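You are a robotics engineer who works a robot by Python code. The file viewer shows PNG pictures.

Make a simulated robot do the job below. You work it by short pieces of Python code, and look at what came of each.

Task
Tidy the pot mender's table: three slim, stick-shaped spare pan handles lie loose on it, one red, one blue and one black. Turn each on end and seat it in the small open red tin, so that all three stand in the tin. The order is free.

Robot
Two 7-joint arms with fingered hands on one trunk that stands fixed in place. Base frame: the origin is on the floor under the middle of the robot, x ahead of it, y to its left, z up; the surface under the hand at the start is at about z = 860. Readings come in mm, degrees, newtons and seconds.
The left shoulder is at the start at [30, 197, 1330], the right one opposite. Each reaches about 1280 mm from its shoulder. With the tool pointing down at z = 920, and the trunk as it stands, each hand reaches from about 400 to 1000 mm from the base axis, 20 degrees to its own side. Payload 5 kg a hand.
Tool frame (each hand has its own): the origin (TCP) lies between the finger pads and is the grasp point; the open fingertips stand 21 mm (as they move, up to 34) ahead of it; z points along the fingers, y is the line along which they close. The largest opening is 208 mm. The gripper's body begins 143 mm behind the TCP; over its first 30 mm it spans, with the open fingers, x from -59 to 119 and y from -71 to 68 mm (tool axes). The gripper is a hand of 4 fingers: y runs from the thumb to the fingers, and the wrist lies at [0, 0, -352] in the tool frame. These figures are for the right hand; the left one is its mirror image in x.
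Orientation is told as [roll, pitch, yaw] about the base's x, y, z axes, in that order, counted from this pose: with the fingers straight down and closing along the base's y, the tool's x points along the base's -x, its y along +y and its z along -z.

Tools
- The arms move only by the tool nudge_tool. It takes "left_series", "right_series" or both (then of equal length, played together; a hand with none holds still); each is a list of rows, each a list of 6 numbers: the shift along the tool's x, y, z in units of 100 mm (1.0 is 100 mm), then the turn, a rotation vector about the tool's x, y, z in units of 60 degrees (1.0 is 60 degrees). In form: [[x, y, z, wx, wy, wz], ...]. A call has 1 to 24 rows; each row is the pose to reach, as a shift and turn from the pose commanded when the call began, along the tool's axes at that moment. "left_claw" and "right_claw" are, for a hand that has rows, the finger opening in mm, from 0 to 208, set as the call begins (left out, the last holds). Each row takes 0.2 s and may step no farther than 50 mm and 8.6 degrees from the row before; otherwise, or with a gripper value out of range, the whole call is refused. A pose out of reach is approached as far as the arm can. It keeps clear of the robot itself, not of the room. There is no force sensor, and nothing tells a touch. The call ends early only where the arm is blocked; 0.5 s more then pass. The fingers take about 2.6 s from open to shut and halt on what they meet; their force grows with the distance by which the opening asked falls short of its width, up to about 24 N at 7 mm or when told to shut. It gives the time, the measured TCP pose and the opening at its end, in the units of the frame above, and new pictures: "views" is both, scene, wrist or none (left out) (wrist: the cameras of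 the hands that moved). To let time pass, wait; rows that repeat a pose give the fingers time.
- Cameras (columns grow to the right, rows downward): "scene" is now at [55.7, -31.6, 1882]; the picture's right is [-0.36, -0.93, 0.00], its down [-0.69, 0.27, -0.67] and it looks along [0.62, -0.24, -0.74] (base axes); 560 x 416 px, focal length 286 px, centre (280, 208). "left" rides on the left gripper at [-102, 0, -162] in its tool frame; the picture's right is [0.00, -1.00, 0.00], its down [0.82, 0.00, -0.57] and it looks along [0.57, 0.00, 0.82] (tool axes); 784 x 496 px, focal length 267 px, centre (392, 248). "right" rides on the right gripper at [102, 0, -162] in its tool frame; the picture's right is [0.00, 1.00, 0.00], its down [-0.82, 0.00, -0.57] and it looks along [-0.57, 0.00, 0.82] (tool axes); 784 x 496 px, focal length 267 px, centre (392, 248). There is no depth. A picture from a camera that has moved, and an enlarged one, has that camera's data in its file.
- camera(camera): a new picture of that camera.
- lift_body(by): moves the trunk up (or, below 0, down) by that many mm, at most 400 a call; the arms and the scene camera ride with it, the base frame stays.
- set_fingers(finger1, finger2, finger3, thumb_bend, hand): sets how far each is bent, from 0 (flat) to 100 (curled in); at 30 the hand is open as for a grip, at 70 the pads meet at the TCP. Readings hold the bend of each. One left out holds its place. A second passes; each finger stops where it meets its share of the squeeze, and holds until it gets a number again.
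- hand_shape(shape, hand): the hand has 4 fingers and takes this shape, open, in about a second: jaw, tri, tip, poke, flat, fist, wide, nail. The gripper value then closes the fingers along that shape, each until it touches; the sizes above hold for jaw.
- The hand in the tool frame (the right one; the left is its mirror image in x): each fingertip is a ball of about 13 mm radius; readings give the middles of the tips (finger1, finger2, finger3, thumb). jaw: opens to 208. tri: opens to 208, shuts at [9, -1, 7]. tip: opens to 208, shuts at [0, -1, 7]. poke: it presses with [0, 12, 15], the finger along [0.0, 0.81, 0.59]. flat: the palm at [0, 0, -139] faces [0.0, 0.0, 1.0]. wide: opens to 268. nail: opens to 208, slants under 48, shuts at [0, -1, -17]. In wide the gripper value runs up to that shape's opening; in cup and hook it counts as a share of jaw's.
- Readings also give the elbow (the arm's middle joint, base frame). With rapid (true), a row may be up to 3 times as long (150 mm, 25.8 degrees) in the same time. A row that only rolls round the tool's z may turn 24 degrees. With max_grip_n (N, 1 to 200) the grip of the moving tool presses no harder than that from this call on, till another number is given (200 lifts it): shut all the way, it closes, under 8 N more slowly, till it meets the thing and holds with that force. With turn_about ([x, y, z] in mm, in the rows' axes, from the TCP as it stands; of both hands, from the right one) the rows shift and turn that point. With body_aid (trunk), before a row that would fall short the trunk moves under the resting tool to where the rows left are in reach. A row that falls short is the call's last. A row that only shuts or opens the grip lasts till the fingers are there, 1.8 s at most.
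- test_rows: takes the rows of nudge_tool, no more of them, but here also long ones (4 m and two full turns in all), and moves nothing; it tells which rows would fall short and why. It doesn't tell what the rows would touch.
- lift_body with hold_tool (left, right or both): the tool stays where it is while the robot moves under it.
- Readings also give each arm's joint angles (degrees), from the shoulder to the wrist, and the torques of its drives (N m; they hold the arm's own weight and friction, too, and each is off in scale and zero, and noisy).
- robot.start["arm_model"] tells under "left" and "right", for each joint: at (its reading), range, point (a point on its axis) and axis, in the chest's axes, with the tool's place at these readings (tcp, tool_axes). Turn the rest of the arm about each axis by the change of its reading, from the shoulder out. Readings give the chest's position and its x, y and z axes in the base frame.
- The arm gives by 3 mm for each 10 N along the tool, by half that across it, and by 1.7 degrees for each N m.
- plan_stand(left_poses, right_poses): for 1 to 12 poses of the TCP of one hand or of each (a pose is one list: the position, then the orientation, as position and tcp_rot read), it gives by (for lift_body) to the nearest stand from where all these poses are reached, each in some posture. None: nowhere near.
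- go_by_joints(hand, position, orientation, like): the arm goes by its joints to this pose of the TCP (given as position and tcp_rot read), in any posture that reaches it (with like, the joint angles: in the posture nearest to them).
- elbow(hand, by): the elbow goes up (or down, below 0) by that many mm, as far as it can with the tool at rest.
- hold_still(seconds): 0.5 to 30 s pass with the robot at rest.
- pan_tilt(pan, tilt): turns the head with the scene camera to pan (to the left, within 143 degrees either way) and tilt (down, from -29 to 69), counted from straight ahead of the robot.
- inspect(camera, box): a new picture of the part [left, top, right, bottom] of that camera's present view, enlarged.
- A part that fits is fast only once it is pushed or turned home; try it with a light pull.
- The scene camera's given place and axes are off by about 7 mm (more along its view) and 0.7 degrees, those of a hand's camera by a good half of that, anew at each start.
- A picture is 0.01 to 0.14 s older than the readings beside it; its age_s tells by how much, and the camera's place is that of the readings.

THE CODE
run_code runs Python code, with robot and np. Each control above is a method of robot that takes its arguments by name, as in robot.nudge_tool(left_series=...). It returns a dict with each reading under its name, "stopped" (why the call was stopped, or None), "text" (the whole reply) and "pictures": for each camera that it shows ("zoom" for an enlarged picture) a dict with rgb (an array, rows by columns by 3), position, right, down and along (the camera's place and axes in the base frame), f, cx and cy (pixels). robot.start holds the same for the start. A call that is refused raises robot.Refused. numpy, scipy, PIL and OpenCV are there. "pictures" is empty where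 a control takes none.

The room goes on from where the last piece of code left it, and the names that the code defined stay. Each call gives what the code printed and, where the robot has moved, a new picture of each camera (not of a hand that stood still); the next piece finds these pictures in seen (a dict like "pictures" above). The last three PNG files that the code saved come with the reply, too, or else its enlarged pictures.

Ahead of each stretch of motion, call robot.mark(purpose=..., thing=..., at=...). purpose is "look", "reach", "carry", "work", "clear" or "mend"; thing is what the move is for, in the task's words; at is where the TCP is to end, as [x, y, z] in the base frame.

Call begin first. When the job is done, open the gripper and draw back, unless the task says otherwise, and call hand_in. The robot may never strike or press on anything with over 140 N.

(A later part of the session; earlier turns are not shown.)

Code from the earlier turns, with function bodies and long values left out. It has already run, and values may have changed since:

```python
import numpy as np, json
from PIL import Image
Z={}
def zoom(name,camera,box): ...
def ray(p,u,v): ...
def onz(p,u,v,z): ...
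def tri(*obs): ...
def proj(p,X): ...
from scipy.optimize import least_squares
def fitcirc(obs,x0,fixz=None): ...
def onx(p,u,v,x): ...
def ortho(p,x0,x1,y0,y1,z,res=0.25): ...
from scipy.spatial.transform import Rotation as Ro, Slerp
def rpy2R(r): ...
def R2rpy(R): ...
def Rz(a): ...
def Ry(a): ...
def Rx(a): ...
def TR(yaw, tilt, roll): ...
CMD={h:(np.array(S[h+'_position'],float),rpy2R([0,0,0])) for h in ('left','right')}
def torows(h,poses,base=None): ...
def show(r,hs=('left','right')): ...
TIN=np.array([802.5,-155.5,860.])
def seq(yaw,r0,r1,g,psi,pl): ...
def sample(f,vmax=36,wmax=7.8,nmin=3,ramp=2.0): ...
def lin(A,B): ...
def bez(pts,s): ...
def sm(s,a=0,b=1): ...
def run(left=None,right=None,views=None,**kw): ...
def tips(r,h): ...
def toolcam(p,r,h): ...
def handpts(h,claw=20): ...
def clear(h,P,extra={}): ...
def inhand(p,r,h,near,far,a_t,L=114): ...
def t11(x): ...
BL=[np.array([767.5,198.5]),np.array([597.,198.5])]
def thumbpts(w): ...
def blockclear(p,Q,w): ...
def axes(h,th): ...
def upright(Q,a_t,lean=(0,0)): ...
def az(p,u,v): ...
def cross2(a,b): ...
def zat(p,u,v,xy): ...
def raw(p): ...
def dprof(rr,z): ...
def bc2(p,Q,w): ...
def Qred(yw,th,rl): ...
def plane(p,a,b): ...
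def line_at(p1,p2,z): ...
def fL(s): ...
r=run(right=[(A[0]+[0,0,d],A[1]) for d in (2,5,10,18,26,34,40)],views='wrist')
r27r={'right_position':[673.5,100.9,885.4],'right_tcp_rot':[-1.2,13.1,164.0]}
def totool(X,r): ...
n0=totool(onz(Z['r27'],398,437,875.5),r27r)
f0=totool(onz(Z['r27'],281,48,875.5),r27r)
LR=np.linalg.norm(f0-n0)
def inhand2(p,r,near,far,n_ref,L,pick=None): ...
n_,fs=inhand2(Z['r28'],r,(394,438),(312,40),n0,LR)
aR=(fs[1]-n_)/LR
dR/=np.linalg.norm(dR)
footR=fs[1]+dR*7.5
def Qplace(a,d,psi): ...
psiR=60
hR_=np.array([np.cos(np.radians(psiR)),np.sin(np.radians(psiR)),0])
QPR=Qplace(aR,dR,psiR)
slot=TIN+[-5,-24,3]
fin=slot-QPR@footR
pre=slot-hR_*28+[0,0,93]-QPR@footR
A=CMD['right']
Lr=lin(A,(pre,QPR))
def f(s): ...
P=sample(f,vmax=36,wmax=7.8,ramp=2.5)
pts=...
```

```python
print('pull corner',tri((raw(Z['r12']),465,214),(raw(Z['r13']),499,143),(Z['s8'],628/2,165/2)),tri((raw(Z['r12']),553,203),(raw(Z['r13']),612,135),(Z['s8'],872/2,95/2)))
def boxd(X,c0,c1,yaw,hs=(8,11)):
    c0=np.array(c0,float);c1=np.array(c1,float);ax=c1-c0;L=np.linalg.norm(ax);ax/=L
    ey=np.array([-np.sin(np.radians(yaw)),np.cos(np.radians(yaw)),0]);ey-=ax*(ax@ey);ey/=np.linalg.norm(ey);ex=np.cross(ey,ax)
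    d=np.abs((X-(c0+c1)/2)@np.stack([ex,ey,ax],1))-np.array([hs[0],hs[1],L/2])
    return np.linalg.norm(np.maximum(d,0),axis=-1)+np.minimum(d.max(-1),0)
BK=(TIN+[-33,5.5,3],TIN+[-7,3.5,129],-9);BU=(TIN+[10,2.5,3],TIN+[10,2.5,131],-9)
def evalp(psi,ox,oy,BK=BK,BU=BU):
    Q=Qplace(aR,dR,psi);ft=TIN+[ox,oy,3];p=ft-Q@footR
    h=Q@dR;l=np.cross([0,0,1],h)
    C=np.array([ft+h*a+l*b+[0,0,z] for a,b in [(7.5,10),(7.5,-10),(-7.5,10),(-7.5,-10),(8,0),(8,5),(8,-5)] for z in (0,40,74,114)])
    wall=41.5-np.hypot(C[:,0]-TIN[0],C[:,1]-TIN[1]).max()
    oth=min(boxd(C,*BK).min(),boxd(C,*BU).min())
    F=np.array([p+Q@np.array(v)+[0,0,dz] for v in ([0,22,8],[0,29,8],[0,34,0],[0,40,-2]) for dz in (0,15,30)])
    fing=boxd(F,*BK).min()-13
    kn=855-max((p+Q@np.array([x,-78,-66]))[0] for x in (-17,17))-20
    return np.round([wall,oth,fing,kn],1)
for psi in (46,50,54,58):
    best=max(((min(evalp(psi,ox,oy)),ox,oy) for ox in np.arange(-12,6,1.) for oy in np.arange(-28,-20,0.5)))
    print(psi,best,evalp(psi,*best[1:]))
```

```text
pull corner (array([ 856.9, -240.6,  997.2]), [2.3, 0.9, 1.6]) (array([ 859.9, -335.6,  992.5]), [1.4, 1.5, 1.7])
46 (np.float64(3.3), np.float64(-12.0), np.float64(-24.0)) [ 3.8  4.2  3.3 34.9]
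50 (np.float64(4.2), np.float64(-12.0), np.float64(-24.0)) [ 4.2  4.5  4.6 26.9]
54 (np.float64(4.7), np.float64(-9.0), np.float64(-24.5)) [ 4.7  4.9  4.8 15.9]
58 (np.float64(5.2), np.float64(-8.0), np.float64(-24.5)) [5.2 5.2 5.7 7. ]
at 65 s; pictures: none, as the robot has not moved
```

```python
psiR=54;hR_=np.array([np.cos(np.radians(psiR)),np.sin(np.radians(psiR)),0])
QPR=Qplace(aR,dR,psiR);slot=TIN+[-9,-24.5,3]
fin=slot-QPR@footR;pre=slot-hR_*20+[0,0,92]-QPR@footR
A=CMD['right'];Lr=lin(A,(pre,QPR))
def f(s): return bez([A[0],A[0]+[0,-5,150],[630,-120,1090],[705,-275,1075],pre],s),Lr(sm(s,0.0,1.0)*0.5+s*0.5)[1]
P=sample(f,vmax=34,wmax=7.5,ramp=3);print(len(P))
t=robot.test_rows(right_series=torows('right',P))['text'];print(t)
if 'every row' in t and len(P)<=24:
    r=run(right=P,views='both');print(tips(r,'right'))
    zoom('r29','right',[250,40,530,270])
    zoom('s13','scene',[205,180,298,249])
    zoom('l22','left',[445,0,575,82])
```

```text
22
every row is in reach
right fingertips at the last pose, as now bent (base frame): [[667.0, -139.0, 1045.0], [759.0, -192.0, 1059.0], [689.0, -131.0, 1115.0], [796.0, -222.0, 1051.0]]
right rows 22 cmd [ 774.9 -213.1 1053.8] pos err [-0.2  1.9  3.6] rot err [ 0.2 -0.1 -0.1]
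t 70.2 stopped None
  right position [774.7, -211.2, 1057.4]
  right tcp_rot [38.1, -71.2, 17.4]
  right width 21.1
  right bend [26.0, 66.0, 25.0, 66.0]
  right fingertips [[37.7, 124.5, 6.6], [0.1, 22.1, 8.2], [-36.8, 123.5, 5.4], [-0.1, -24.7, 4.8]]
  right joint angles [79.4, 93.4, 85.2, 100.2, 129.5, -39.7, 35.6]
  right joint torques [-10.6, -28.06, 35.95, 12.25, 2.29, 2.48, 0.2]
  right elbow [162.3, -616.8, 1144.6]
[[ 667.9 -137.7 1044.8]
 [ 761.5 -191.8 1059.6]
 [ 691.  -132.1 1115.4]
 [ 796.8 -221.5 1051.4]]
r29 {'position': [655.7, -352.0, 1001.0], 'right': [-0.7917, 0.5761, 0.2032], 'down': [-0.0456, -0.3874, 0.9208], 'along': [0.6092, 0.7198, 0.3329], 'f': 576.5, 'cx': 396.3, 'cy': 448.6, 'age_s': 0.035, 'rgb': (496, 784, 3)}
s13 {'position': [53.8, -31.1, 1883.6], 'right': [-0.3632, -0.9317, 0.0008], 'down': [-0.6917, 0.2691, -0.6702], 'along': [0.6242, -0.244, -0.7422], 'f': 1723.2, 'cx': 451.6, 'cy': 168.9, 'age_s': 0.046, 'rgb': (416, 560, 3)}
l22 {'position': [516.0, 306.1, 1314.8], 'right': [-0.5735, -0.8192, 0.0007], 'down': [-0.7979, 0.5584, -0.2272], 'along': [0.1856, -0.1308, -0.9738], 'f': 1612.3, 'cx': -319.6, 'cy': 1495.6, 'age_s': 0.034, 'rgb': (496, 784, 3)}
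at 70 s; pictures: scene, right, r29.png, s13.png, l22.png
```

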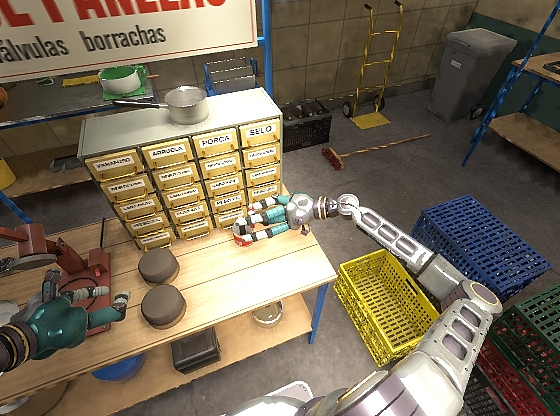

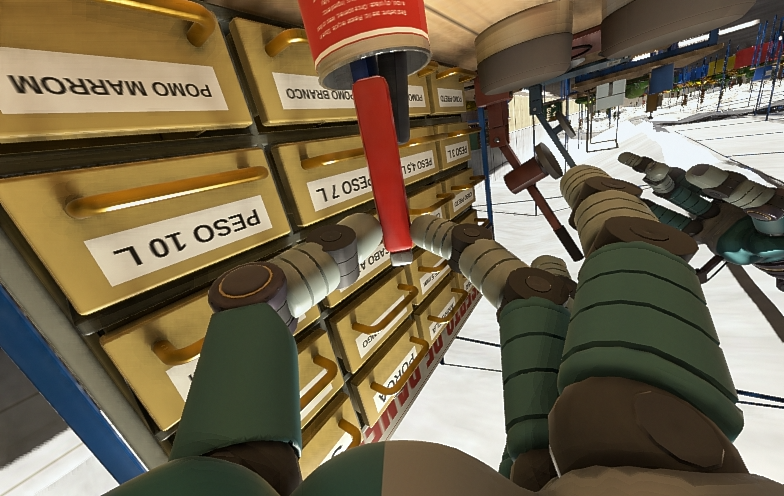

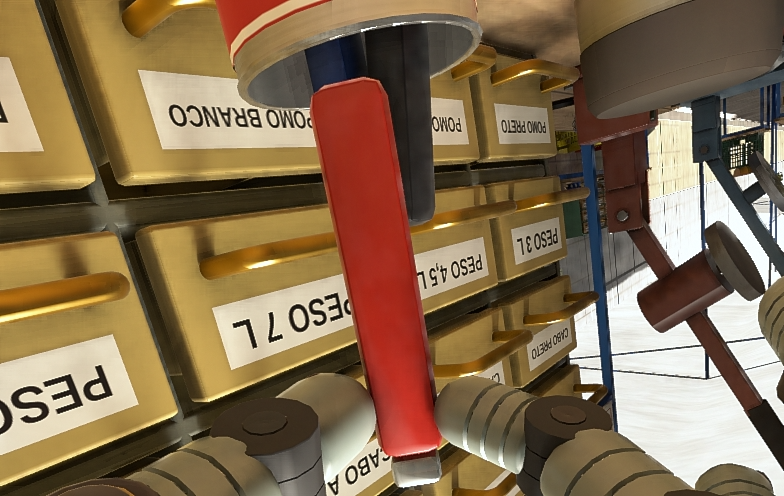

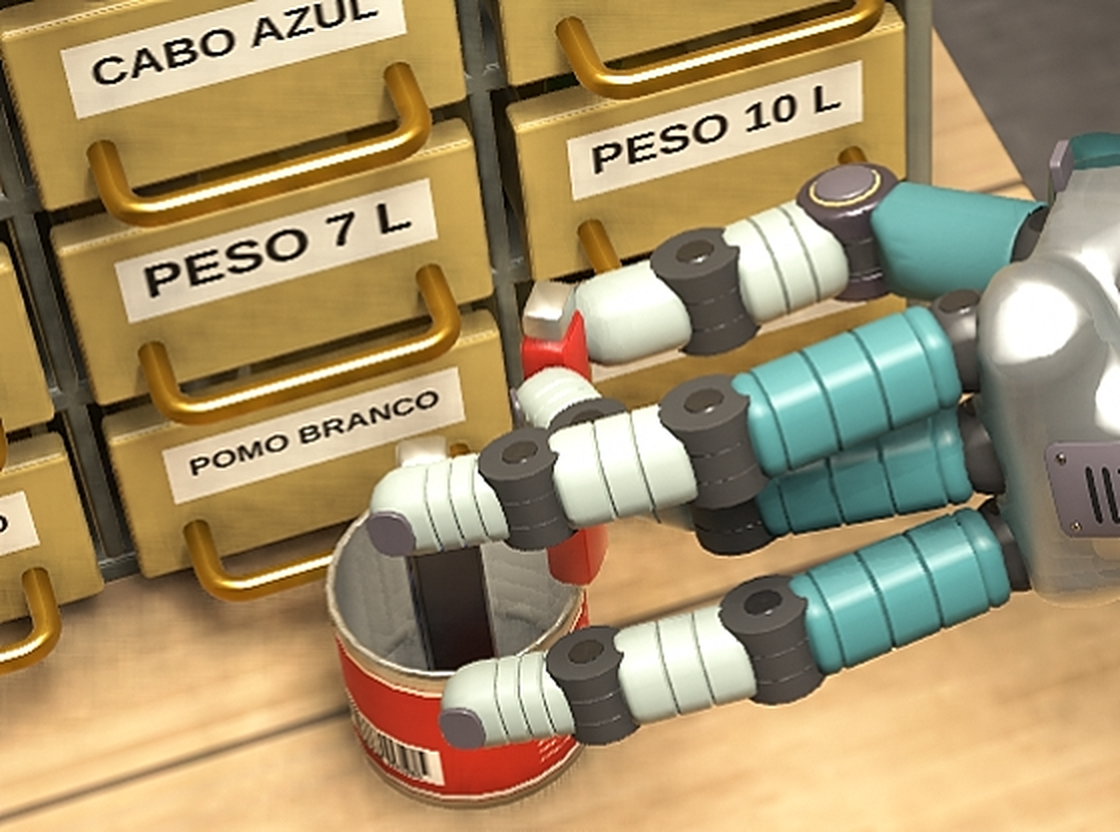

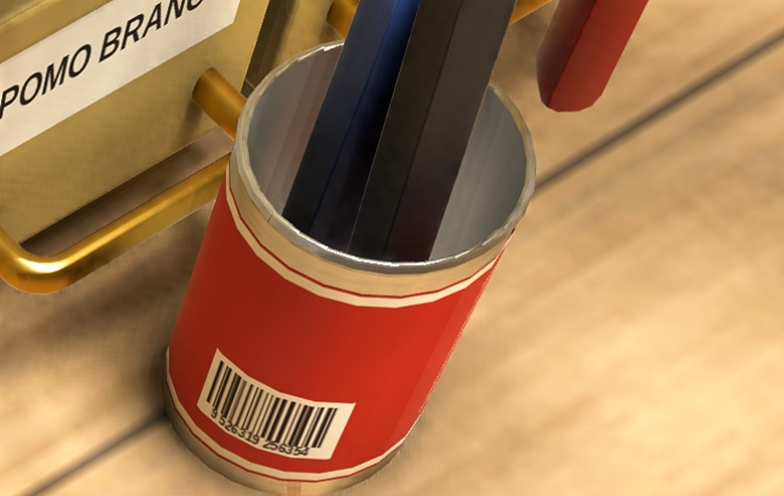

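```python
def align(p,rimpts,basepts=()):
    def res(x):
        q=dict(p);q['position']=np.array(p['position'])+x
        out=[]
        for pts,z in ((rimpts,937),(basepts,861)):
            a=np.linspace(0,2*np.pi,1440);C=np.stack([TIN[0]+44.3*np.cos(a),TIN[1]+44.3*np.sin(a),np.full_like(a,z)],1)-q['position']
            w=C@np.array(q['along']);U=np.stack([q['cx']+q['f']*(C@np.array(q['right']))/w,q['cy']+q['f']*(C@np.array(q['down']))/w],1)
            for uv in pts: out.append(np.min(np.linalg.norm(U-uv,axis=1))*w.mean()/q['f'])
        return np.r_[out,x*0.12]
    o=least_squares(res,np.zeros(3),diff_step=None,x_scale=1.0,jac='3-point',method='trf')
    from scipy.optimize import minimize
    o=minimize(lambda x:(res(x)**2).sum(),o.x,method='Nelder-Mead',options=dict(initial_simplex=o.x+np.vstack([np.zeros(3),np.eye(3)*3])))
    q=dict(p);q['position']=np.array(p['position'])+o.x;print('shift',np.round(o.x,1),'rms',np.round(np.sqrt(np.mean(res(o.x)[:-3]**2)),2));return q
def like(p,q0,q1):
    q=dict(p);q['position']=np.array(p['position'])+np.array(q1['position'])-np.array(q0['position']);return q
Ra=align(Z['r29'],[(239,90),(255,72),(300,46),(370,24),(440,15),(475,22),(480,40),(455,66),(290,108),(252,104)])
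La=align(Z['l22'],[(231,160),(245,100),(285,60),(335,43),(500,85),(528,130),(535,180),(515,228),(470,258),(400,266),(320,250),(255,210)],[(164,385),(185,440),(240,482),(380,472)])
Sa=align(Z['s13'],[(u/2,v/2) for u,v in [(328,585),(340,545),(362,517),(340,628),(380,663),(435,677),(560,632)]],[(u/2,v/2) for u,v in [(380,765),(420,792),(480,804),(540,788),(580,755)]])
NLb=tri((Ra,384,90),(La,598,99),(Sa,585/2,581/2));print('NL bottom',NLb[0]-TIN,NLb[1])
NLt=tri((Ra,434,450),(Sa,558/2,345/2));print('NL top',NLt[0]-TIN,NLt[1])
NRb=tri((Ra,315,93),(Sa,606/2,550/2));print('NR bottom',NRb[0]-TIN,NRb[1])
print('FL bottom left-cam',onz(La,548,104,NLb[0][2])-TIN)
pm=np.array(r['right_position']);Qm=rpy2R(r['right_tcp_rot']);lR=np.array([-hR_[1],hR_[0],0])
print('model NL',pm+Qm@footR-hR_*6.7+lR*9.5-TIN)
# black and blue edges
pa=plane(Ra,(399,28),(412,218));pb=plane(La,(458,5),(385,255));print('black?',[line_at(pa,pb,z)-TIN[:2] for z in (990,937,877)])
```

```text
shift [ 2.7 -0.4 -4.4] rms 0.51
shift [ 1.  -7.4 -4.5] rms 0.92
shift [ 0.9  1.9 -1.6] rms 0.75
NL bottom [-34.3 -37.4  96.2] [0.7, 0.9, 0.9]
NL top [-27.3 -37.9 209.5] [0.3, 0.3]
NR bottom [-18.8 -48.8  91.6] [1.0, 1.0]
FL bottom left-cam [-27.77125871 -25.7989446   96.2       ]
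model NL [-32.33292458 -38.35715491  98.65094927]
black? [array([-6.,  6.]), array([-14.4,   5.3]), array([-23.8,   4.5])]
at 70 s; pictures: none, as the robot has not moved
```

```python
def leanfrom(p,a,b):
    n,o=plane(p,a,b);hn=n[:2]/np.linalg.norm(n[:2]);return np.round(hn,2),round(float(np.degrees(np.arctan(-n[2]/np.linalg.norm(n[:2])))),2)
print('red R cam left edge',leanfrom(Ra,(311,110),(378,435)),'right edge',leanfrom(Ra,(389,105),(439,435)))
print('red scene right edge',leanfrom(Sa,(582/2,320/2),(607/2,545/2)),'left edge',leanfrom(Sa,(522/2,355/2),(549/2,565/2)),'mid',leanfrom(Sa,(559/2,350/2),(585/2,578/2)))
print('red left cam',leanfrom(La,(550,100),(591,3)),leanfrom(La,(603,90),(648,3)))
# black: near-left edge in left cam with left silhouette in the scene
pa=plane(La,(458,5),(385,255));pb=plane(Sa,(413/2,560/2),(431/2,668/2));print('black NL',[np.round(line_at(pa,pb,z)-TIN[:2],1) for z in (990,937,877)])
pa=plane(Ra,(404,30),(412,215));pb=plane(Sa,(478/2,548/2),(496/2,655/2));print('black NR',[np.round(line_at(pa,pb,z)-TIN[:2],1) for z in (990,937,877)])
print('blue NR/FR by R cam at y=-7.5',[np.round(onz(Ra,u,v,z)-TIN,1) for u,v,z in [(340,60,915)]])
zoom('r30','right',[310,30,440,160])
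```

```text
red R cam left edge (array([ 0.75, -0.66]), 1.25) right edge (array([ 0.82, -0.57]), 2.14)
red scene right edge (array([0.23, 0.97]), 0.37) left edge (array([0.2 , 0.98]), 0.25) mid (array([0.22, 0.98]), 0.16)
red left cam (array([-0.86, -0.51]), -3.84) (array([-0.89, -0.45]), -0.07)
black NL [array([-14.1,  16.9]), array([-24.1,  18.5]), array([-35.5,  20.2])]
black NR [array([-13.8,  -5.2]), array([-22.9,  -4.5]), array([-33.3,  -3.7])]
blue NR/FR by R cam at y=-7.5 [array([46.1, 48.3, 55. ])]
r30 {'position': [655.7, -352.0, 1001.0], 'right': [-0.7917, 0.5761, 0.2032], 'down': [-0.0456, -0.3874, 0.9208], 'along': [0.6092, 0.7198, 0.3329], 'f': 1020.0, 'cx': 456.9, 'cy': 831.8, 'age_s': 0.035, 'rgb': (496, 784, 3)}
at 70 s; pictures: r30.png
```

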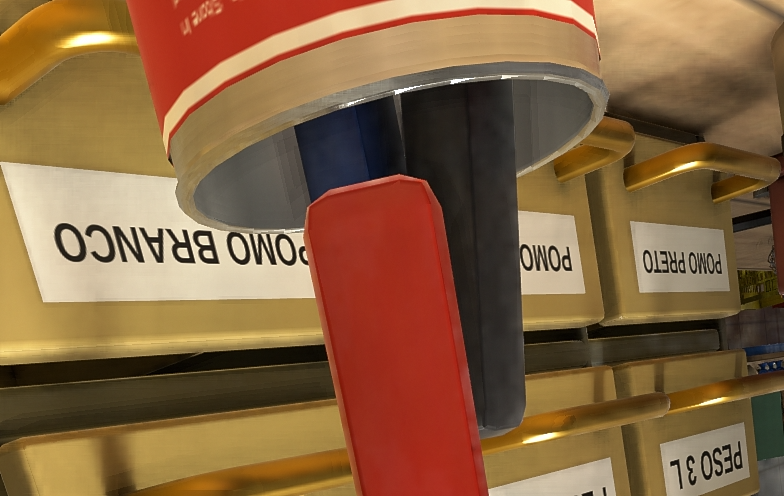

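```python
A=CMD['right'];f0=A[0]+A[1]@footR
Rc=Ro.from_rotvec(np.radians([-0.2,-2.0,0]))
def f(s):
    k=sm(s,0,0.3);Q=Ro.from_rotvec(Rc.as_rotvec()*k).as_matrix()@A[1]
    dz=-88*max(0,(s-0.2)/0.8)**1.15
    return f0+np.array([13.6,13.1,0])*k+[0,0,dz]-Q@footR,Q
P=sample(f,vmax=12,ramp=2.5);print([np.round(p+Q@footR-f0,1).tolist() for p,Q in P])
clear('right',P,{'camlow':([125,0,-160],0),'ttip':([0,-26,5],14.5),'tkn2':([0,-78,-66],22)})
t=robot.test_rows(right_series=torows('right',P))['text'];print(t)
```

```text
[[1.9, 1.8, -0.0], [7.7, 7.4, -0.0], [13.6, 13.1, -7.4], [13.6, 13.1, -19.2], [13.6, 13.1, -31.1], [13.6, 13.1, -42.9], [13.6, 13.1, -54.8], [13.6, 13.1, -66.7], [13.6, 13.1, -78.5], [13.6, 13.1, -85.6], [13.6, 13.1, -88.0]]
idle1    minz     74 to pulls    159 to tin     68 y  -138.. -126
idle3    minz    145 to pulls    138 to tin     90 y  -131.. -119
idle1o   minz     87 to pulls    203 to tin    114 y  -136.. -124
idle3o   minz    157 to pulls    183 to tin    129 y  -128.. -117
tknuck   minz     85 to pulls     20 to tin     81 y  -311.. -299
fknuck   minz    113 to pulls    141 to tin     78 y  -224.. -212
cam      minz     19 to pulls    157 to tin    157 y  -351.. -340
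tip      minz     86 to pulls     46 to tin      9 y  -206.. -194
wrist    minz    131 to pulls    196 to tin    302 y  -497.. -485
camlow   minz     25 to pulls    188 to tin    187 y  -353.. -342
ttip     minz     85 to pulls     30 to tin     11 y  -222.. -211
tkn2     minz     86 to pulls     19 to tin     81 y  -310.. -298
every row is in reach
right fingertips at the last pose, as now bent (base frame): [[678.0, -125.0, 952.0], [769.0, -179.0, 971.0], [698.0, -118.0, 1023.0], [806.0, -209.0, 963.0]]
at 70 s; pictures: scene
```

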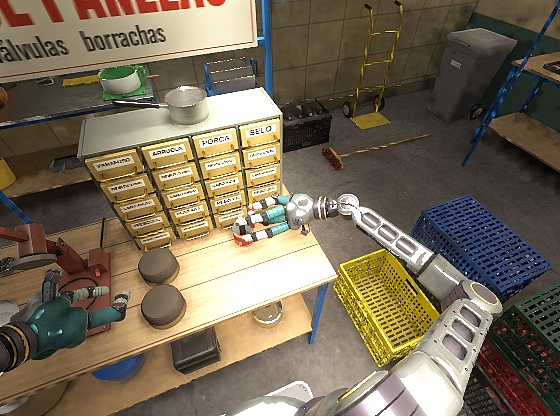

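```python
r=run(right=P,views='both');print(tips(r,'right'))
zoom('r31','right',[270,90,550,280])
zoom('s14','scene',[205,195,298,264])
zoom('l23','left',[445,0,575,82])
```

```text
right rows 11 cmd [ 785.1 -199.6  965.6] pos err [-2.6  1.5  2.3] rot err [ 0.2 -0.2 -0. ]
t 72.9 stopped None
  right position [782.5, -198.1, 967.9]
  right tcp_rot [35.5, -73.1, 19.9]
  right width 0.0
  right bend [9.0, 71.0, 9.0, 70.0]
  right fingertips [[36.5, 151.1, -8.7], [0.1, 9.2, 7.5], [-36.7, 150.6, -9.4], [-0.7, -12.9, 5.1]]
  right joint angles [79.1, 101.6, 82.5, 94.5, 127.7, -40.5, 25.9]
  right joint torques [-11.5, -26.8, 32.61, 15.52, 2.18, 1.41, 0.19]
  right elbow [161.8, -586.3, 1084.6]
[[ 647.1 -121.7  960.5]
 [ 779.1 -186.7  967.6]
 [ 667.1 -115.3 1030.7]
 [ 795.7 -201.3  965.2]]
r31 {'position': [666.0, -340.0, 910.1], 'right': [-0.7981, 0.5766, 0.175], 'down': [-0.0768, -0.3853, 0.9196], 'along': [0.5976, 0.7204, 0.3518], 'f': 697.9, 'cx': 345.0, 'cy': 412.5, 'age_s': 0.022, 'rgb': (496, 784, 3)}
s14 {'position': [53.6, -30.9, 1883.7], 'right': [-0.3633, -0.9317, 0.0009], 'down': [-0.6916, 0.269, -0.6703], 'along': [0.6243, -0.2441, -0.7421], 'f': 1723.2, 'cx': 451.6, 'cy': 78.5, 'age_s': 0.033, 'rgb': (416, 560, 3)}
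l23 {'position': [515.9, 306.2, 1314.9], 'right': [-0.5736, -0.8191, 0.0006], 'down': [-0.7978, 0.5585, -0.2273], 'along': [0.1857, -0.1309, -0.9738], 'f': 1612.3, 'cx': -319.6, 'cy': 1495.6, 'age_s': 0.021, 'rgb': (496, 784, 3)}
at 73 s; pictures: scene, right, r31.png, s14.png, l23.png
```

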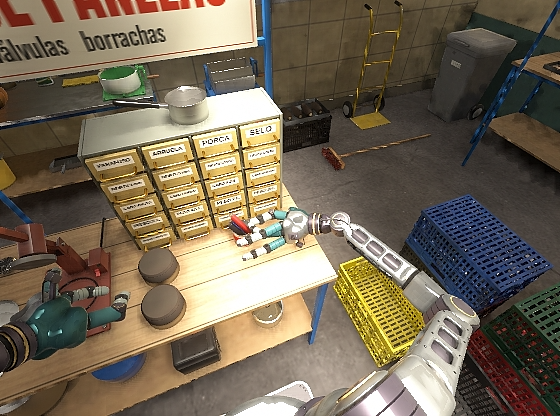

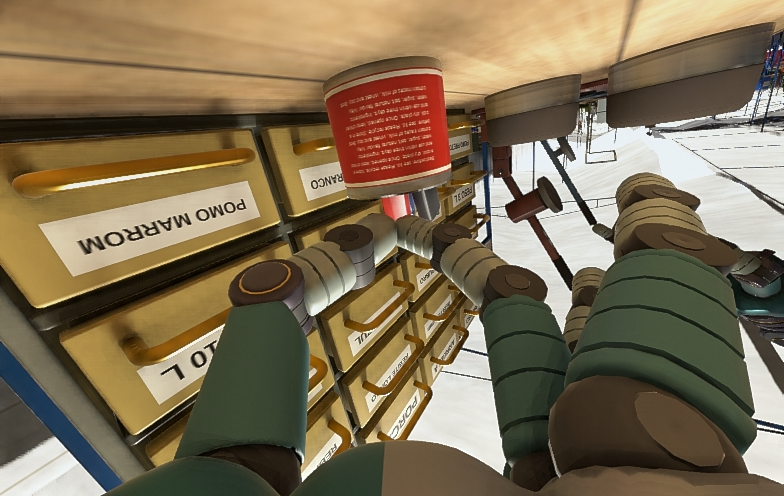

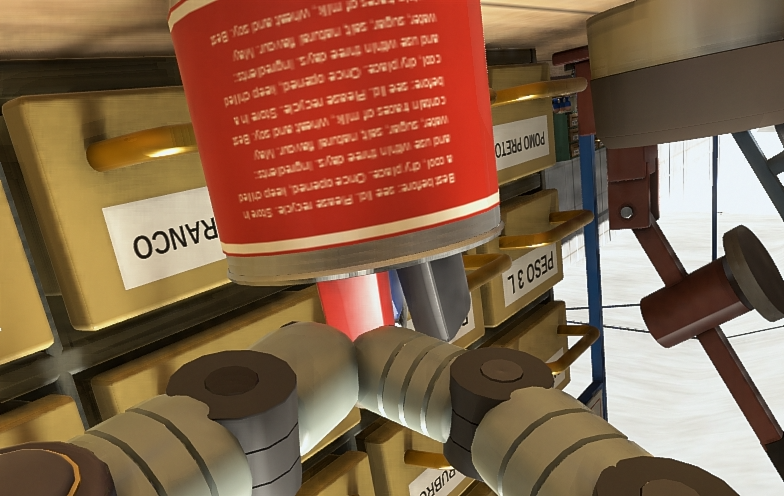

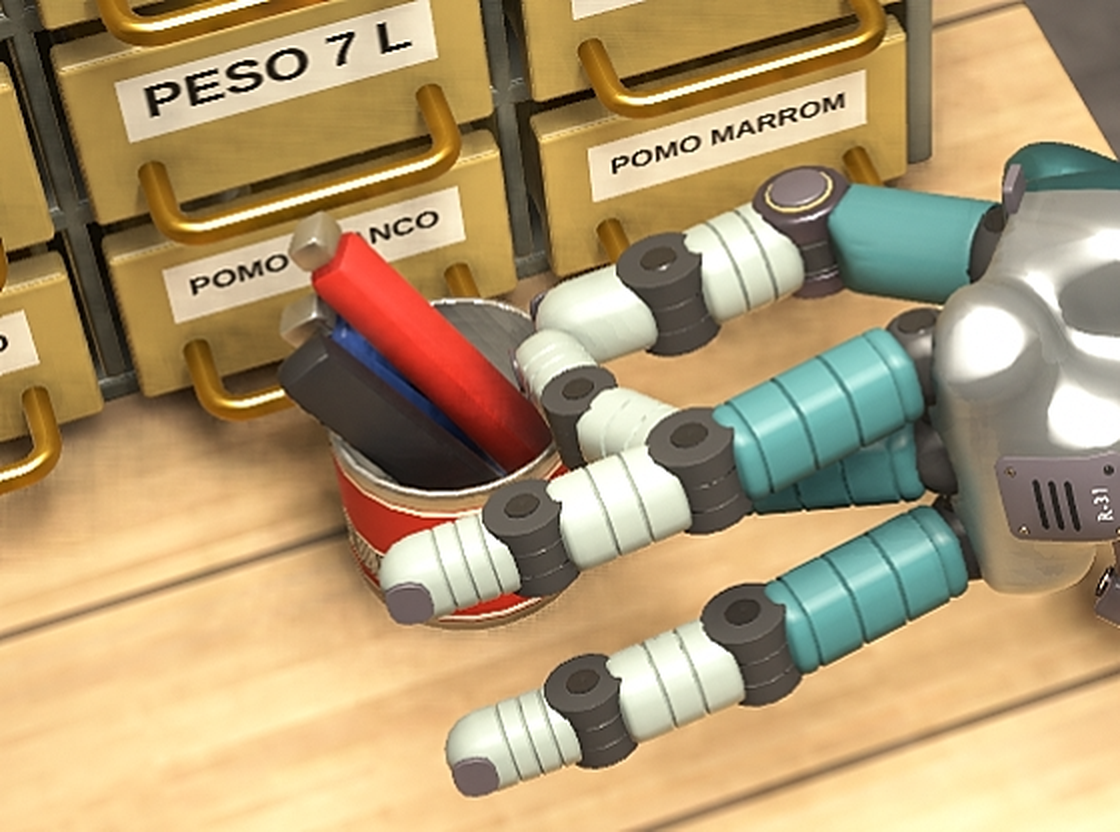

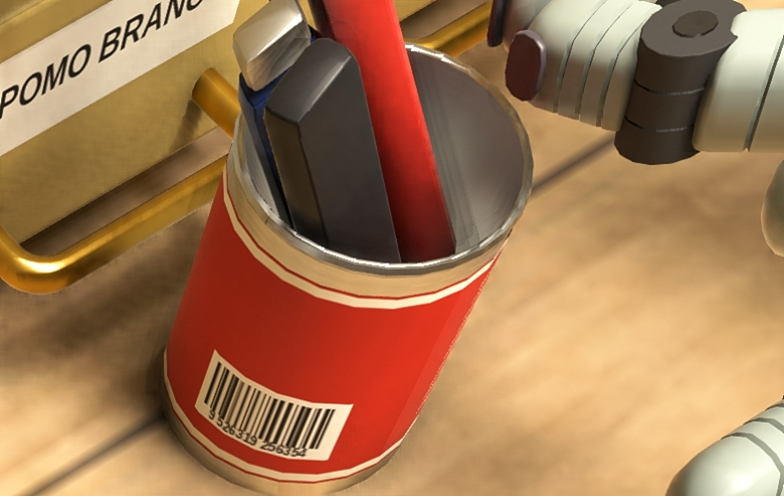

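```python
Sa2=like(Z['s14'],Z['s13'],Sa);La2=like(Z['l23'],Z['l22'],La);Ra2=like(Z['r31'],Z['r29'],Ra)
def line2(pa,pb):
    d=np.cross(pa[0],pb[0]);d/=np.linalg.norm(d);d*=np.sign(d[2])
    return d,np.r_[line_at(pa,pb,937),937]
def report(nm,d,x,top):
    foot=top-d*128
    print(nm,'lean',round(np.degrees(np.arccos(d[2])),1),'az',round(np.degrees(np.arctan2(d[1],d[0]))),'at rim',np.round(x-TIN,1),'top',np.round(top-TIN,1),'foot',np.round(foot-TIN,1))
def closest(p,u,v,d,x):
    o,e=ray(p,u,v);t=np.linalg.lstsq(np.stack([d,-e],1),o-x,rcond=None)[0];return x+d*t[0]
pS=plane(Sa2,(336/2,259/2),(527/2,449/2));pL=plane(La2,(352,3),(418,250));pR=plane(Ra2,(353,280),(362,322))
for nm,pp in (('red S/L',(pS,pL)),('red S/R',(pS,pR)),('red L/R',(pL,pR))):
    d,x=line2(*pp);report(nm,d,x,closest(Sa2,308/2,232/2,d,x))
print('blue tip',tri((Sa2,302/2,318/2),(La2,265,32))[0]-TIN,'black top',tri((Sa2,306/2,362/2),(La2,308,82),(Ra2,448,335))[0]-TIN)
pS=plane(Sa2,(310/2,368/2),(440/2,478/2));pL=plane(La2,(312,95),(346,245));d,x=line2(pS,pL);report('black',d,x,closest(La2,308,82,d,x))
zoom('s15','scene',[218,205,270,250])
```

```text
red S/L lean 35.4 az 54 at rim [ 1.1 -3.  77. ] top [ 29.9  36.8 146.2] foot [-13.5 -23.2  41.9]
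red S/R lean 34.2 az 56 at rim [ 4.7 -1.7 77. ] top [ 30.7  36.7 145.3] foot [ -9.6 -22.8  39.4]
red L/R lean 35.3 az 56 at rim [ 2.9 -4.  77. ] top [ 30.4  36.4 146. ] foot [-11.2 -24.7  41.5]
blue tip [ 21.1  45.6 114.8] black top [ -0.7  49.3 119.1]
black lean 32.1 az 67 at rim [-10.8  26.6  77. ] top [ -1.   50.1 117.5] foot [-27.3 -12.7   9.1]
s15 {'position': [53.6, -30.9, 1883.7], 'right': [-0.3633, -0.9317, 0.0009], 'down': [-0.6916, 0.269, -0.6703], 'along': [0.6243, -0.2441, -0.7421], 'f': 2645.6, 'cx': 612.8, 'cy': 27.7, 'age_s': 0.033, 'rgb': (416, 560, 3)}
at 73 s; pictures: s15.png
```

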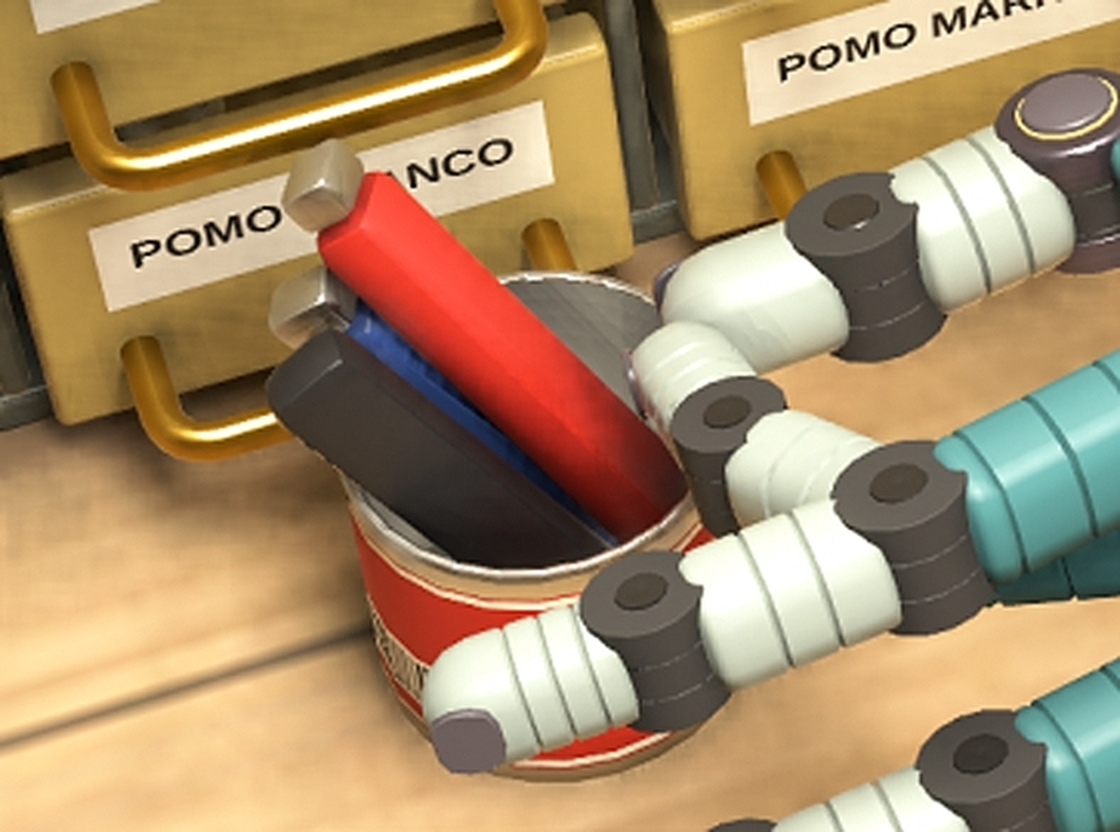

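```python
def big(name,camera,box,k):
    z=robot.inspect(camera=camera,box=box);p=z['pictures']['zoom'];Z[name]=p
    im=Image.fromarray(p['rgb'].astype(np.uint8));return im
im=big('l24','left',[460,0,560,63],1);im.resize((im.width*3//2,im.height*3//2),Image.LANCZOS).save('l24.png');print({k:Z['l24'][k] for k in ('f','cx','cy')})
im=big('r32','right',[350,165,480,247],1);im.save('r32.png');print({k:Z['r32'][k] for k in ('f','cx','cy')})
```

```text
{'f': 2096.0, 'cx': -533.1, 'cy': 1944.3}
{'f': 1612.3, 'cx': 253.3, 'cy': 501.3}
at 73 s; pictures: l24.png, r32.png
```

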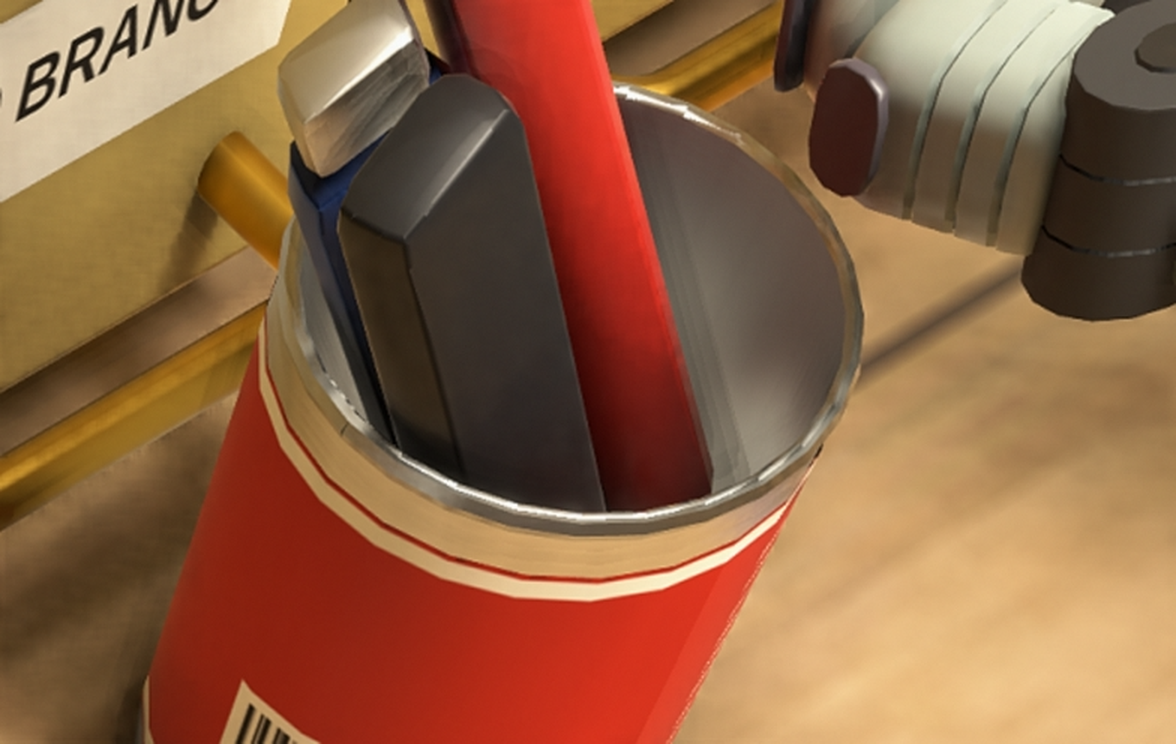

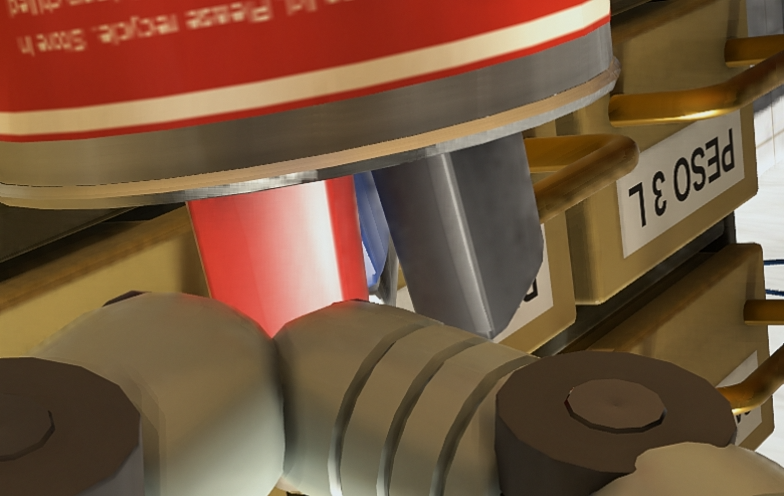

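```python
Sa3=like(Z['s15'],Z['s13'],Sa);La3=like(Z['l24'],Z['l22'],La)
print('R realign');Ra3=align(Z['r32'],[(3,200),(60,206),(190,199),(300,183),(450,152),(560,115),(612,88),(619,68)])
Ra3b=like(Z['r32'],Z['r29'],Ra);print(Ra3['position'],Ra3b['position'])
def frame(x):
    le,az_,tw=np.radians(x[3:6]);d=np.array([np.sin(le)*np.cos(az_),np.sin(le)*np.sin(az_),np.cos(le)])
    l=np.array([-np.sin(az_),np.cos(az_),0]);n=np.cross(l,d)
    return np.array(x[:3])+TIN,np.stack([n*np.cos(tw)+l*np.sin(tw),-n*np.sin(tw)+l*np.cos(tw),d],1)
def rbox(P,hs,rad):
    d=np.abs(P)-(np.array(hs)-rad);return np.linalg.norm(np.maximum(d,0),axis=-1)+np.minimum(d.max(-1),0)-rad
def sdf(X,x,tipup=True,sharp=False):
    top,F=frame(x);P=(X-top)@F
    c1,c2=(-71,-7) if tipup else (-57,-121)
    return np.minimum(rbox(P-[0,0,c1],(8,11.1,57),0.5 if sharp else 4),rbox(P-[0,0,c2],(6.7,8.6,7),0.5 if sharp else 2.5))
def raydist(p,u,v,x,tipup):
    o,d=ray(p,u,v);t0=(TIN+[0,0,90]-o)@d;ts=t0+np.arange(-110,110,0.5)
    return sdf(o+d*ts[:,None],x,tipup).min()
def pts(p,L,k): return [(p,u/k,v/k) for u,v in L]
OB={'red':(pts(Sa3,[(322,255),(400,335),(500,433),(600,530),(385,176),(480,268),(600,382),(285,190),(300,160),(330,140),(355,160),(290,215)],2)+pts(La3,[(592,5),(640,190),(710,470),(425,5),(440,60)],1.5)+pts(Ra3b,[(188,203),(210,295),(355,178),(367,295)],1),True,[30,37,146,35,55,0]),
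'black':(pts(Sa3,[(275,410),(350,470),(430,530),(345,340),(600,545),(268,385),(300,350),(330,330)],2)+pts(La3,[(525,135),(565,320),(605,505),(340,230),(370,360),(395,440),(342,205),(390,135),(445,75),(500,95)],1.5)+pts(Ra3b,[(372,172),(412,305),(523,135),(543,240),(520,305),(492,338)],1),False,[-1,50,118,32,67,60]),
'blue':(pts(Sa3,[(270,320),(285,285),(320,268),(280,340)],2)+pts(La3,[(290,175),(320,290),(380,425),(278,75),(350,3),(400,5)],1.5)+pts(Ra3b,[(385,250),(378,285)],1),True,[21,46,115,36,62,0])}
FIT={}
for nm,(obs,tu,x0) in OB.items():
  for tw in ([0] if nm=='red' else [0,45,90,135]):
    x0=list(x0[:5])+[tw]
    def res(x):
        out=[raydist(p,u,v,x,tu) for p,u,v in obs]
        if nm!='red':
            top,F=frame(x);ft=top-F[:,2]*128-TIN
            out+= [(ft[2]-7)*0.4,max(0,np.hypot(*ft[:2])-33)*0.5]
        return out
    o=least_squares(res,x0,diff_step=1e-3);top,F=frame(o.x)
    print(nm,np.round(o.x,1),'foot',np.round(top-F[:,2]*128-TIN,1),'rms',round(np.sqrt(np.mean(o.fun**2)),2))
    if nm not in FIT or o.cost<FIT[nm][2]: FIT[nm]=(o.x,tu,o.cost)
```

```text
R realign
shift [ 3.1 -1.2 -5. ] rms 0.26
[ 669.14871963 -341.1673883   905.0554066 ] [ 668.67728718 -340.38121924  905.66991573]
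red [ 31.9  37.7 144.7  37.3  53.5   2.5] foot [-14.2 -24.7  42.8] rms 0.89
black [  0.6  50.2 118.1  32.7  70.5  21.2] foot [-22.5 -15.   10.4] rms 1.76
black [  2.6  48.5 116.4  33.6  63.6  66. ] foot [-28.8 -14.9   9.7] rms 1.53
black [  1.3  49.6 117.   33.3  67.4 125.8] foot [-25.8 -15.3  10.1] rms 0.75
black [  1.3  49.6 117.   33.4  67.3 126.3] foot [-25.8 -15.3  10.1] rms 0.75
blue [ 22.1  46.  117.   31.8  46.7  17.7] foot [-24.1  -3.    8.1] rms 2.01
blue [ 24.7  44.2 114.2  36.5  59.4  92. ] foot [-14.1 -21.4  11.3] rms 1.12
blue [ 25.3  44.2 113.3  37.5  54.6 100.8] foot [-19.8 -19.3  11.7] rms 1.09
blue [ 24.8  45.1 112.9  37.4  76.1 148.8] foot [  6.1 -30.3  11.2] rms 1.17
at 73 s; pictures: none, as the robot has not moved
```

```python
XR=FIT['red'][0];XK=FIT['black'][0];XB=FIT['blue'][0]
def hand_spheres(w,h='right'):
    d=(w-20)/2;out=[]
    ch=[([0,-55,-135],20),([0,-73-0.35*d,-66],19),([0,-40-0.7*d,-22],15.5),([0,-25.5-d,5.3],14.5)]
    cf=[([0,55,-135],17),([0,68+0.35*d,-68],16),([0,49+0.7*d,-12],13.5),([0,21.5+d,8],12.5)]
    for c in (ch,cf):
        for (a,ra),(b,rb) in zip(c[:-1],c[1:]):
            for s in np.linspace(0,1,7): out.append(list(np.array(a)*(1-s)+np.array(b)*s)+[ra*(1-s)+rb*s])
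    for c,rad,hw in ((ch[1][0],19,17),(ch[2][0],15,14),(cf[2][0],13,12),(cf[1][0],16,15)):
        for a in np.linspace(0,2*np.pi,12,endpoint=False):
            for x in (-hw,hw): out.append(list(np.array(c)+[x,rad*np.cos(a),rad*np.sin(a)])+[0])
    return np.array(out,float)
def idle_spheres(h='right'):
    out=[]
    for x in (-37,37):
        for y,z in ((125,6),(145,-5),(164,-19),(115,-30),(95,-70)): out.append([x,y,z,15])
    out.append([(108 if h=='right' else -108),0,-165,22]);return np.array(out,float)
def env(p,Q,S_,handles):
    W=p+S_[:,:3]@Q.T;rad=S_[:,3];o={}
    o['bar']=min((np.hypot(W[:,0]-859,W[:,2]-z)-5-rad).min() for z in (896,994,1091,1188))
    o['front']=(885-W[:,0]-rad).min()
    dr=np.hypot(W[:,0]-TIN[0],W[:,1]-TIN[1])-44.5;dz=W[:,2]-937
    o['tin']=(np.where((dr>0)&(dz>0),np.hypot(dr,dz),np.maximum(dr,dz))-rad).min()
    for nm,(x,tu) in handles.items(): o[nm]=(sdf(W,x,tu,True)-rad).min()
    return {k:round(float(v),1) for k,v in o.items()}
def grasp(x,phi,th,sdown,w=20):
    top,F=frame(x);n,l,d=F.T
    f=l*np.cos(np.radians(phi))+n*np.sin(np.radians(phi));u=np.cross(f,d)
    z=u*np.cos(np.radians(th))-d*np.sin(np.radians(th));y=-f;Q=np.stack([np.cross(y,z),y,z],1)
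    return top-d*sdown-Q@np.array([0,-1.0,6.6]),Q
H0={'black':(XK,False),'blue':(XB,True)}
for phi in (55,62,70,78):
  for th in (10,22):
    p,Q=grasp(XR,phi,th,6.5)
    print(phi,th,np.round(p),'z',np.round(Q[:,2],2),'x',np.round(Q[:,0],2),env(p,Q,hand_spheres(26),H0),'idle',env(p,Q,idle_spheres(),{})['bar'])
A=CMD['right']
for phi,th in ((62,10),(62,22),(70,10),(70,22)):
    p,Q=grasp(XR,phi,th,6.5)
    mid=(np.array([690,-230,1060.]),TR(25,55,270))
    print(phi,th,robot.test_rows(right_series=torows('right',[(A[0]-hR_*70+[0,0,50],A[1]),mid,(p-Q[:,2]*70+[0,0,20],Q),(p,Q)]))['text'].split('\nright fingertips')[0])
```

```text
55 10 [ 827. -121. 1003.] z [ 0.85 -0.16 -0.5 ] x [0.52 0.47 0.72] {'bar': 11.0, 'front': 36.3, 'tin': 39.1, 'black': 6.8, 'blue': 3.6} idle -12.7
55 22 [ 827. -120. 1004.] z [ 0.72 -0.26 -0.64] x [0.68 0.42 0.6 ] {'bar': 11.0, 'front': 36.5, 'tin': 39.3, 'black': 7.8, 'blue': 3.8} idle -9.4
62 10 [ 826. -120. 1003.] z [ 0.86 -0.27 -0.44] x [0.52 0.45 0.73] {'bar': 9.8, 'front': 39.2, 'tin': 38.3, 'black': 7.5, 'blue': 3.5} idle -11.7
62 22 [ 827. -120. 1004.] z [ 0.73 -0.36 -0.58] x [0.68 0.38 0.62] {'bar': 9.6, 'front': 39.4, 'tin': 38.6, 'black': 9.3, 'blue': 3.7} idle -17.0
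70 10 [ 826. -119. 1003.] z [ 0.85 -0.38 -0.37] x [0.51 0.43 0.74] {'bar': 6.8, 'front': 36.0, 'tin': 37.7, 'black': 8.7, 'blue': 3.4} idle 5.5
70 22 [ 827. -119. 1003.] z [ 0.72 -0.46 -0.51] x [0.68 0.34 0.65] {'bar': 6.5, 'front': 35.9, 'tin': 37.9, 'black': 11.2, 'blue': 3.7} idle -1.3
78 10 [ 826. -119. 1002.] z [ 0.82 -0.49 -0.29] x [0.51 0.41 0.76] {'bar': 3.9, 'front': 32.5, 'tin': 37.2, 'black': 10.0, 'blue': 3.4} idle 22.1
78 22 [ 827. -118. 1003.] z [ 0.7  -0.57 -0.44] x [0.67 0.3  0.68] {'bar': 3.6, 'front': 32.3, 'tin': 37.5, 'black': 13.5, 'blue': 3.7} idle 15.7
62 10 right hand would fall short: row 3, 4 (row 3: joint 2, 7 at its end (1 is at the shoulder); short by 70.0 mm and 116.0 degrees; another posture of the arm reaches the last pose; with body_aid the robot looks for a place from which the rows are in reach)
62 22 right hand would fall short: row 3, 4 (row 3: joint 2, 7 at its end (1 is at the shoulder); short by 80.0 mm and 128.0 degrees; another posture of the arm reaches the last pose; with body_aid the robot looks for a place from which the rows are in reach)
70 10 right hand would fall short: row 3, 4 (row 3: joint 2, 7 at its end (1 is at the shoulder); short by 77.0 mm and 124.0 degrees; another posture of the arm reaches the last pose; with body_aid the robot looks for a place from which the rows are in reach)
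70 22 right hand would fall short: row 3, 4 (row 3: joint 2, 7 at its end (1 is at the shoulder); short by 88.0 mm and 136.0 degrees; another posture of the arm reaches the last pose; with body_aid the robot looks for a place from which the rows are in reach)
at 73 s; pictures: scene
```

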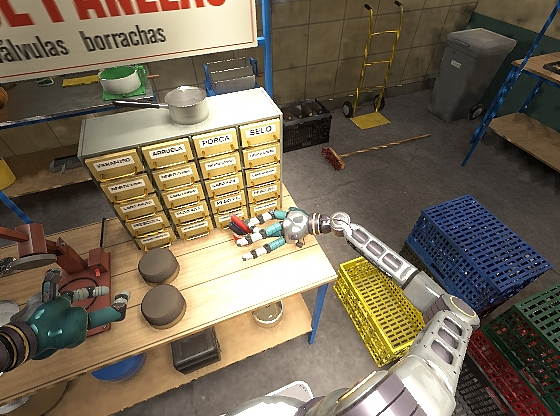

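```python
def grasp2(x,phi,th,sk,sdown):
    p,Q=grasp(x,phi,th,sdown);top,F=frame(x);d=F[:,2];g=top-d*sdown
    ax=np.cross(-Q[:,1],d);Q=Ro.from_rotvec(ax/np.linalg.norm(ax)*np.radians(sk)).as_matrix()@Q
    return g-Q@np.array([0,-1.0,6.6]),Q
IS=idle_spheres();HS=hand_spheres(26)
for phi in (68,72,76):
  for th in (0,10,20):
    out=[]
    for sk in (0,8):
        p,Q=grasp2(XR,phi,th,sk,6.5);W=p+IS[:,:3]@Q.T
        out.append((sk,env(p,Q,HS,H0),'idle x',round(float((W[:,0]+IS[:,3]).max()))))
    print(phi,th,out)
p,Q=grasp2(XR,74,8,0,6.5);print(R2rpy(Q),p-Q[:,2]*352)
def decomp(Q):
    z=Q[:,2];yaw=np.degrees(np.arctan2(z[1],z[0]));tilt=np.degrees(np.arccos(-z[2]));M=TR(yaw,tilt,0).T@Q
    return np.array([yaw,tilt,np.degrees(np.arctan2(M[1,0],M[0,0]))])
e0=decomp(A[1]);e1=decomp(Q);print(e0,e1)
pg=p-Q[:,2]*60+[0,0,15]
for tb in (0,15):
    W=[(A[0]-hR_*50+[0,0,35],A[1])]
    for s in np.linspace(0.125,1,8):
        e=np.array([e0[0],e0[1],e0[2]+360])*(1-s)+e1*s
        W.append((bez([W[0][0],[680,-260,1080],[660,-120,1090],pg],s),TR(e[0],e[1]+tb*np.sin(np.pi*s),e[2])))
    W.append((p,Q))
    print('R',tb,robot.test_rows(right_series=torows('right',W))['text'].split('\nright fingertips')[0])
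```

```text
68 0 [(0, {'bar': 7.7, 'front': 37.0, 'tin': 37.6, 'black': 5.1, 'blue': 3.1}, 'idle x', 848), (8, {'bar': 5.4, 'front': 35.7, 'tin': 41.4, 'black': 9.9, 'blue': 7.0}, 'idle x', 841)]
68 10 [(0, {'bar': 7.5, 'front': 36.9, 'tin': 37.8, 'black': 8.3, 'blue': 3.4}, 'idle x', 854), (8, {'bar': 5.3, 'front': 35.6, 'tin': 41.6, 'black': 12.7, 'blue': 7.3}, 'idle x', 847)]
68 20 [(0, {'bar': 7.3, 'front': 36.8, 'tin': 38.0, 'black': 10.5, 'blue': 3.7}, 'idle x', 859), (8, {'bar': 5.1, 'front': 35.5, 'tin': 41.8, 'black': 14.0, 'blue': 7.5}, 'idle x', 852)]
72 0 [(0, {'bar': 6.2, 'front': 35.2, 'tin': 37.3, 'black': 5.4, 'blue': 3.1}, 'idle x', 840), (8, {'bar': 3.9, 'front': 33.9, 'tin': 41.1, 'black': 10.0, 'blue': 7.0}, 'idle x', 833)]
72 10 [(0, {'bar': 6.0, 'front': 35.1, 'tin': 37.5, 'black': 9.0, 'blue': 3.4}, 'idle x', 845), (8, {'bar': 3.7, 'front': 33.8, 'tin': 41.3, 'black': 13.5, 'blue': 7.2}, 'idle x', 838)]
72 20 [(0, {'bar': 5.8, 'front': 35.0, 'tin': 37.7, 'black': 11.5, 'blue': 3.6}, 'idle x', 851), (8, {'bar': 3.5, 'front': 33.7, 'tin': 41.5, 'black': 14.9, 'blue': 7.5}, 'idle x', 844)]
76 0 [(0, {'bar': 4.7, 'front': 33.5, 'tin': 37.0, 'black': 6.1, 'blue': 3.1}, 'idle x', 832), (8, {'bar': 2.3, 'front': 32.2, 'tin': 40.9, 'black': 10.1, 'blue': 7.0}, 'idle x', 824)]
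76 10 [(0, {'bar': 4.6, 'front': 33.4, 'tin': 37.3, 'black': 9.8, 'blue': 3.4}, 'idle x', 837), (8, {'bar': 2.2, 'front': 32.1, 'tin': 41.1, 'black': 13.9, 'blue': 7.2}, 'idle x', 830)]
76 20 [(0, {'bar': 4.4, 'front': 33.2, 'tin': 37.5, 'black': 12.6, 'blue': 3.6}, 'idle x', 842), (8, {'bar': 2.0, 'front': 31.9, 'tin': 41.3, 'black': 15.9, 'blue': 7.4}, 'idle x', 835)]
[  62.29793541   49.56246944 -138.1934834 ] [ 525.62136588   30.2742946  1108.22359814]
[56.6418989  76.01342013 10.04856667] [-26.41042265  72.45072547 142.96488591]
R 0 right hand would fall short: row 9, 10 (row 9: joint 2, 7 at its end (1 is at the shoulder); short by 17.0 mm and 122.0 degrees; another posture of the arm reaches the last pose; with body_aid the robot looks for a place from which the rows are in reach)
R 15 every row is in reach
at 73 s; pictures: scene
```

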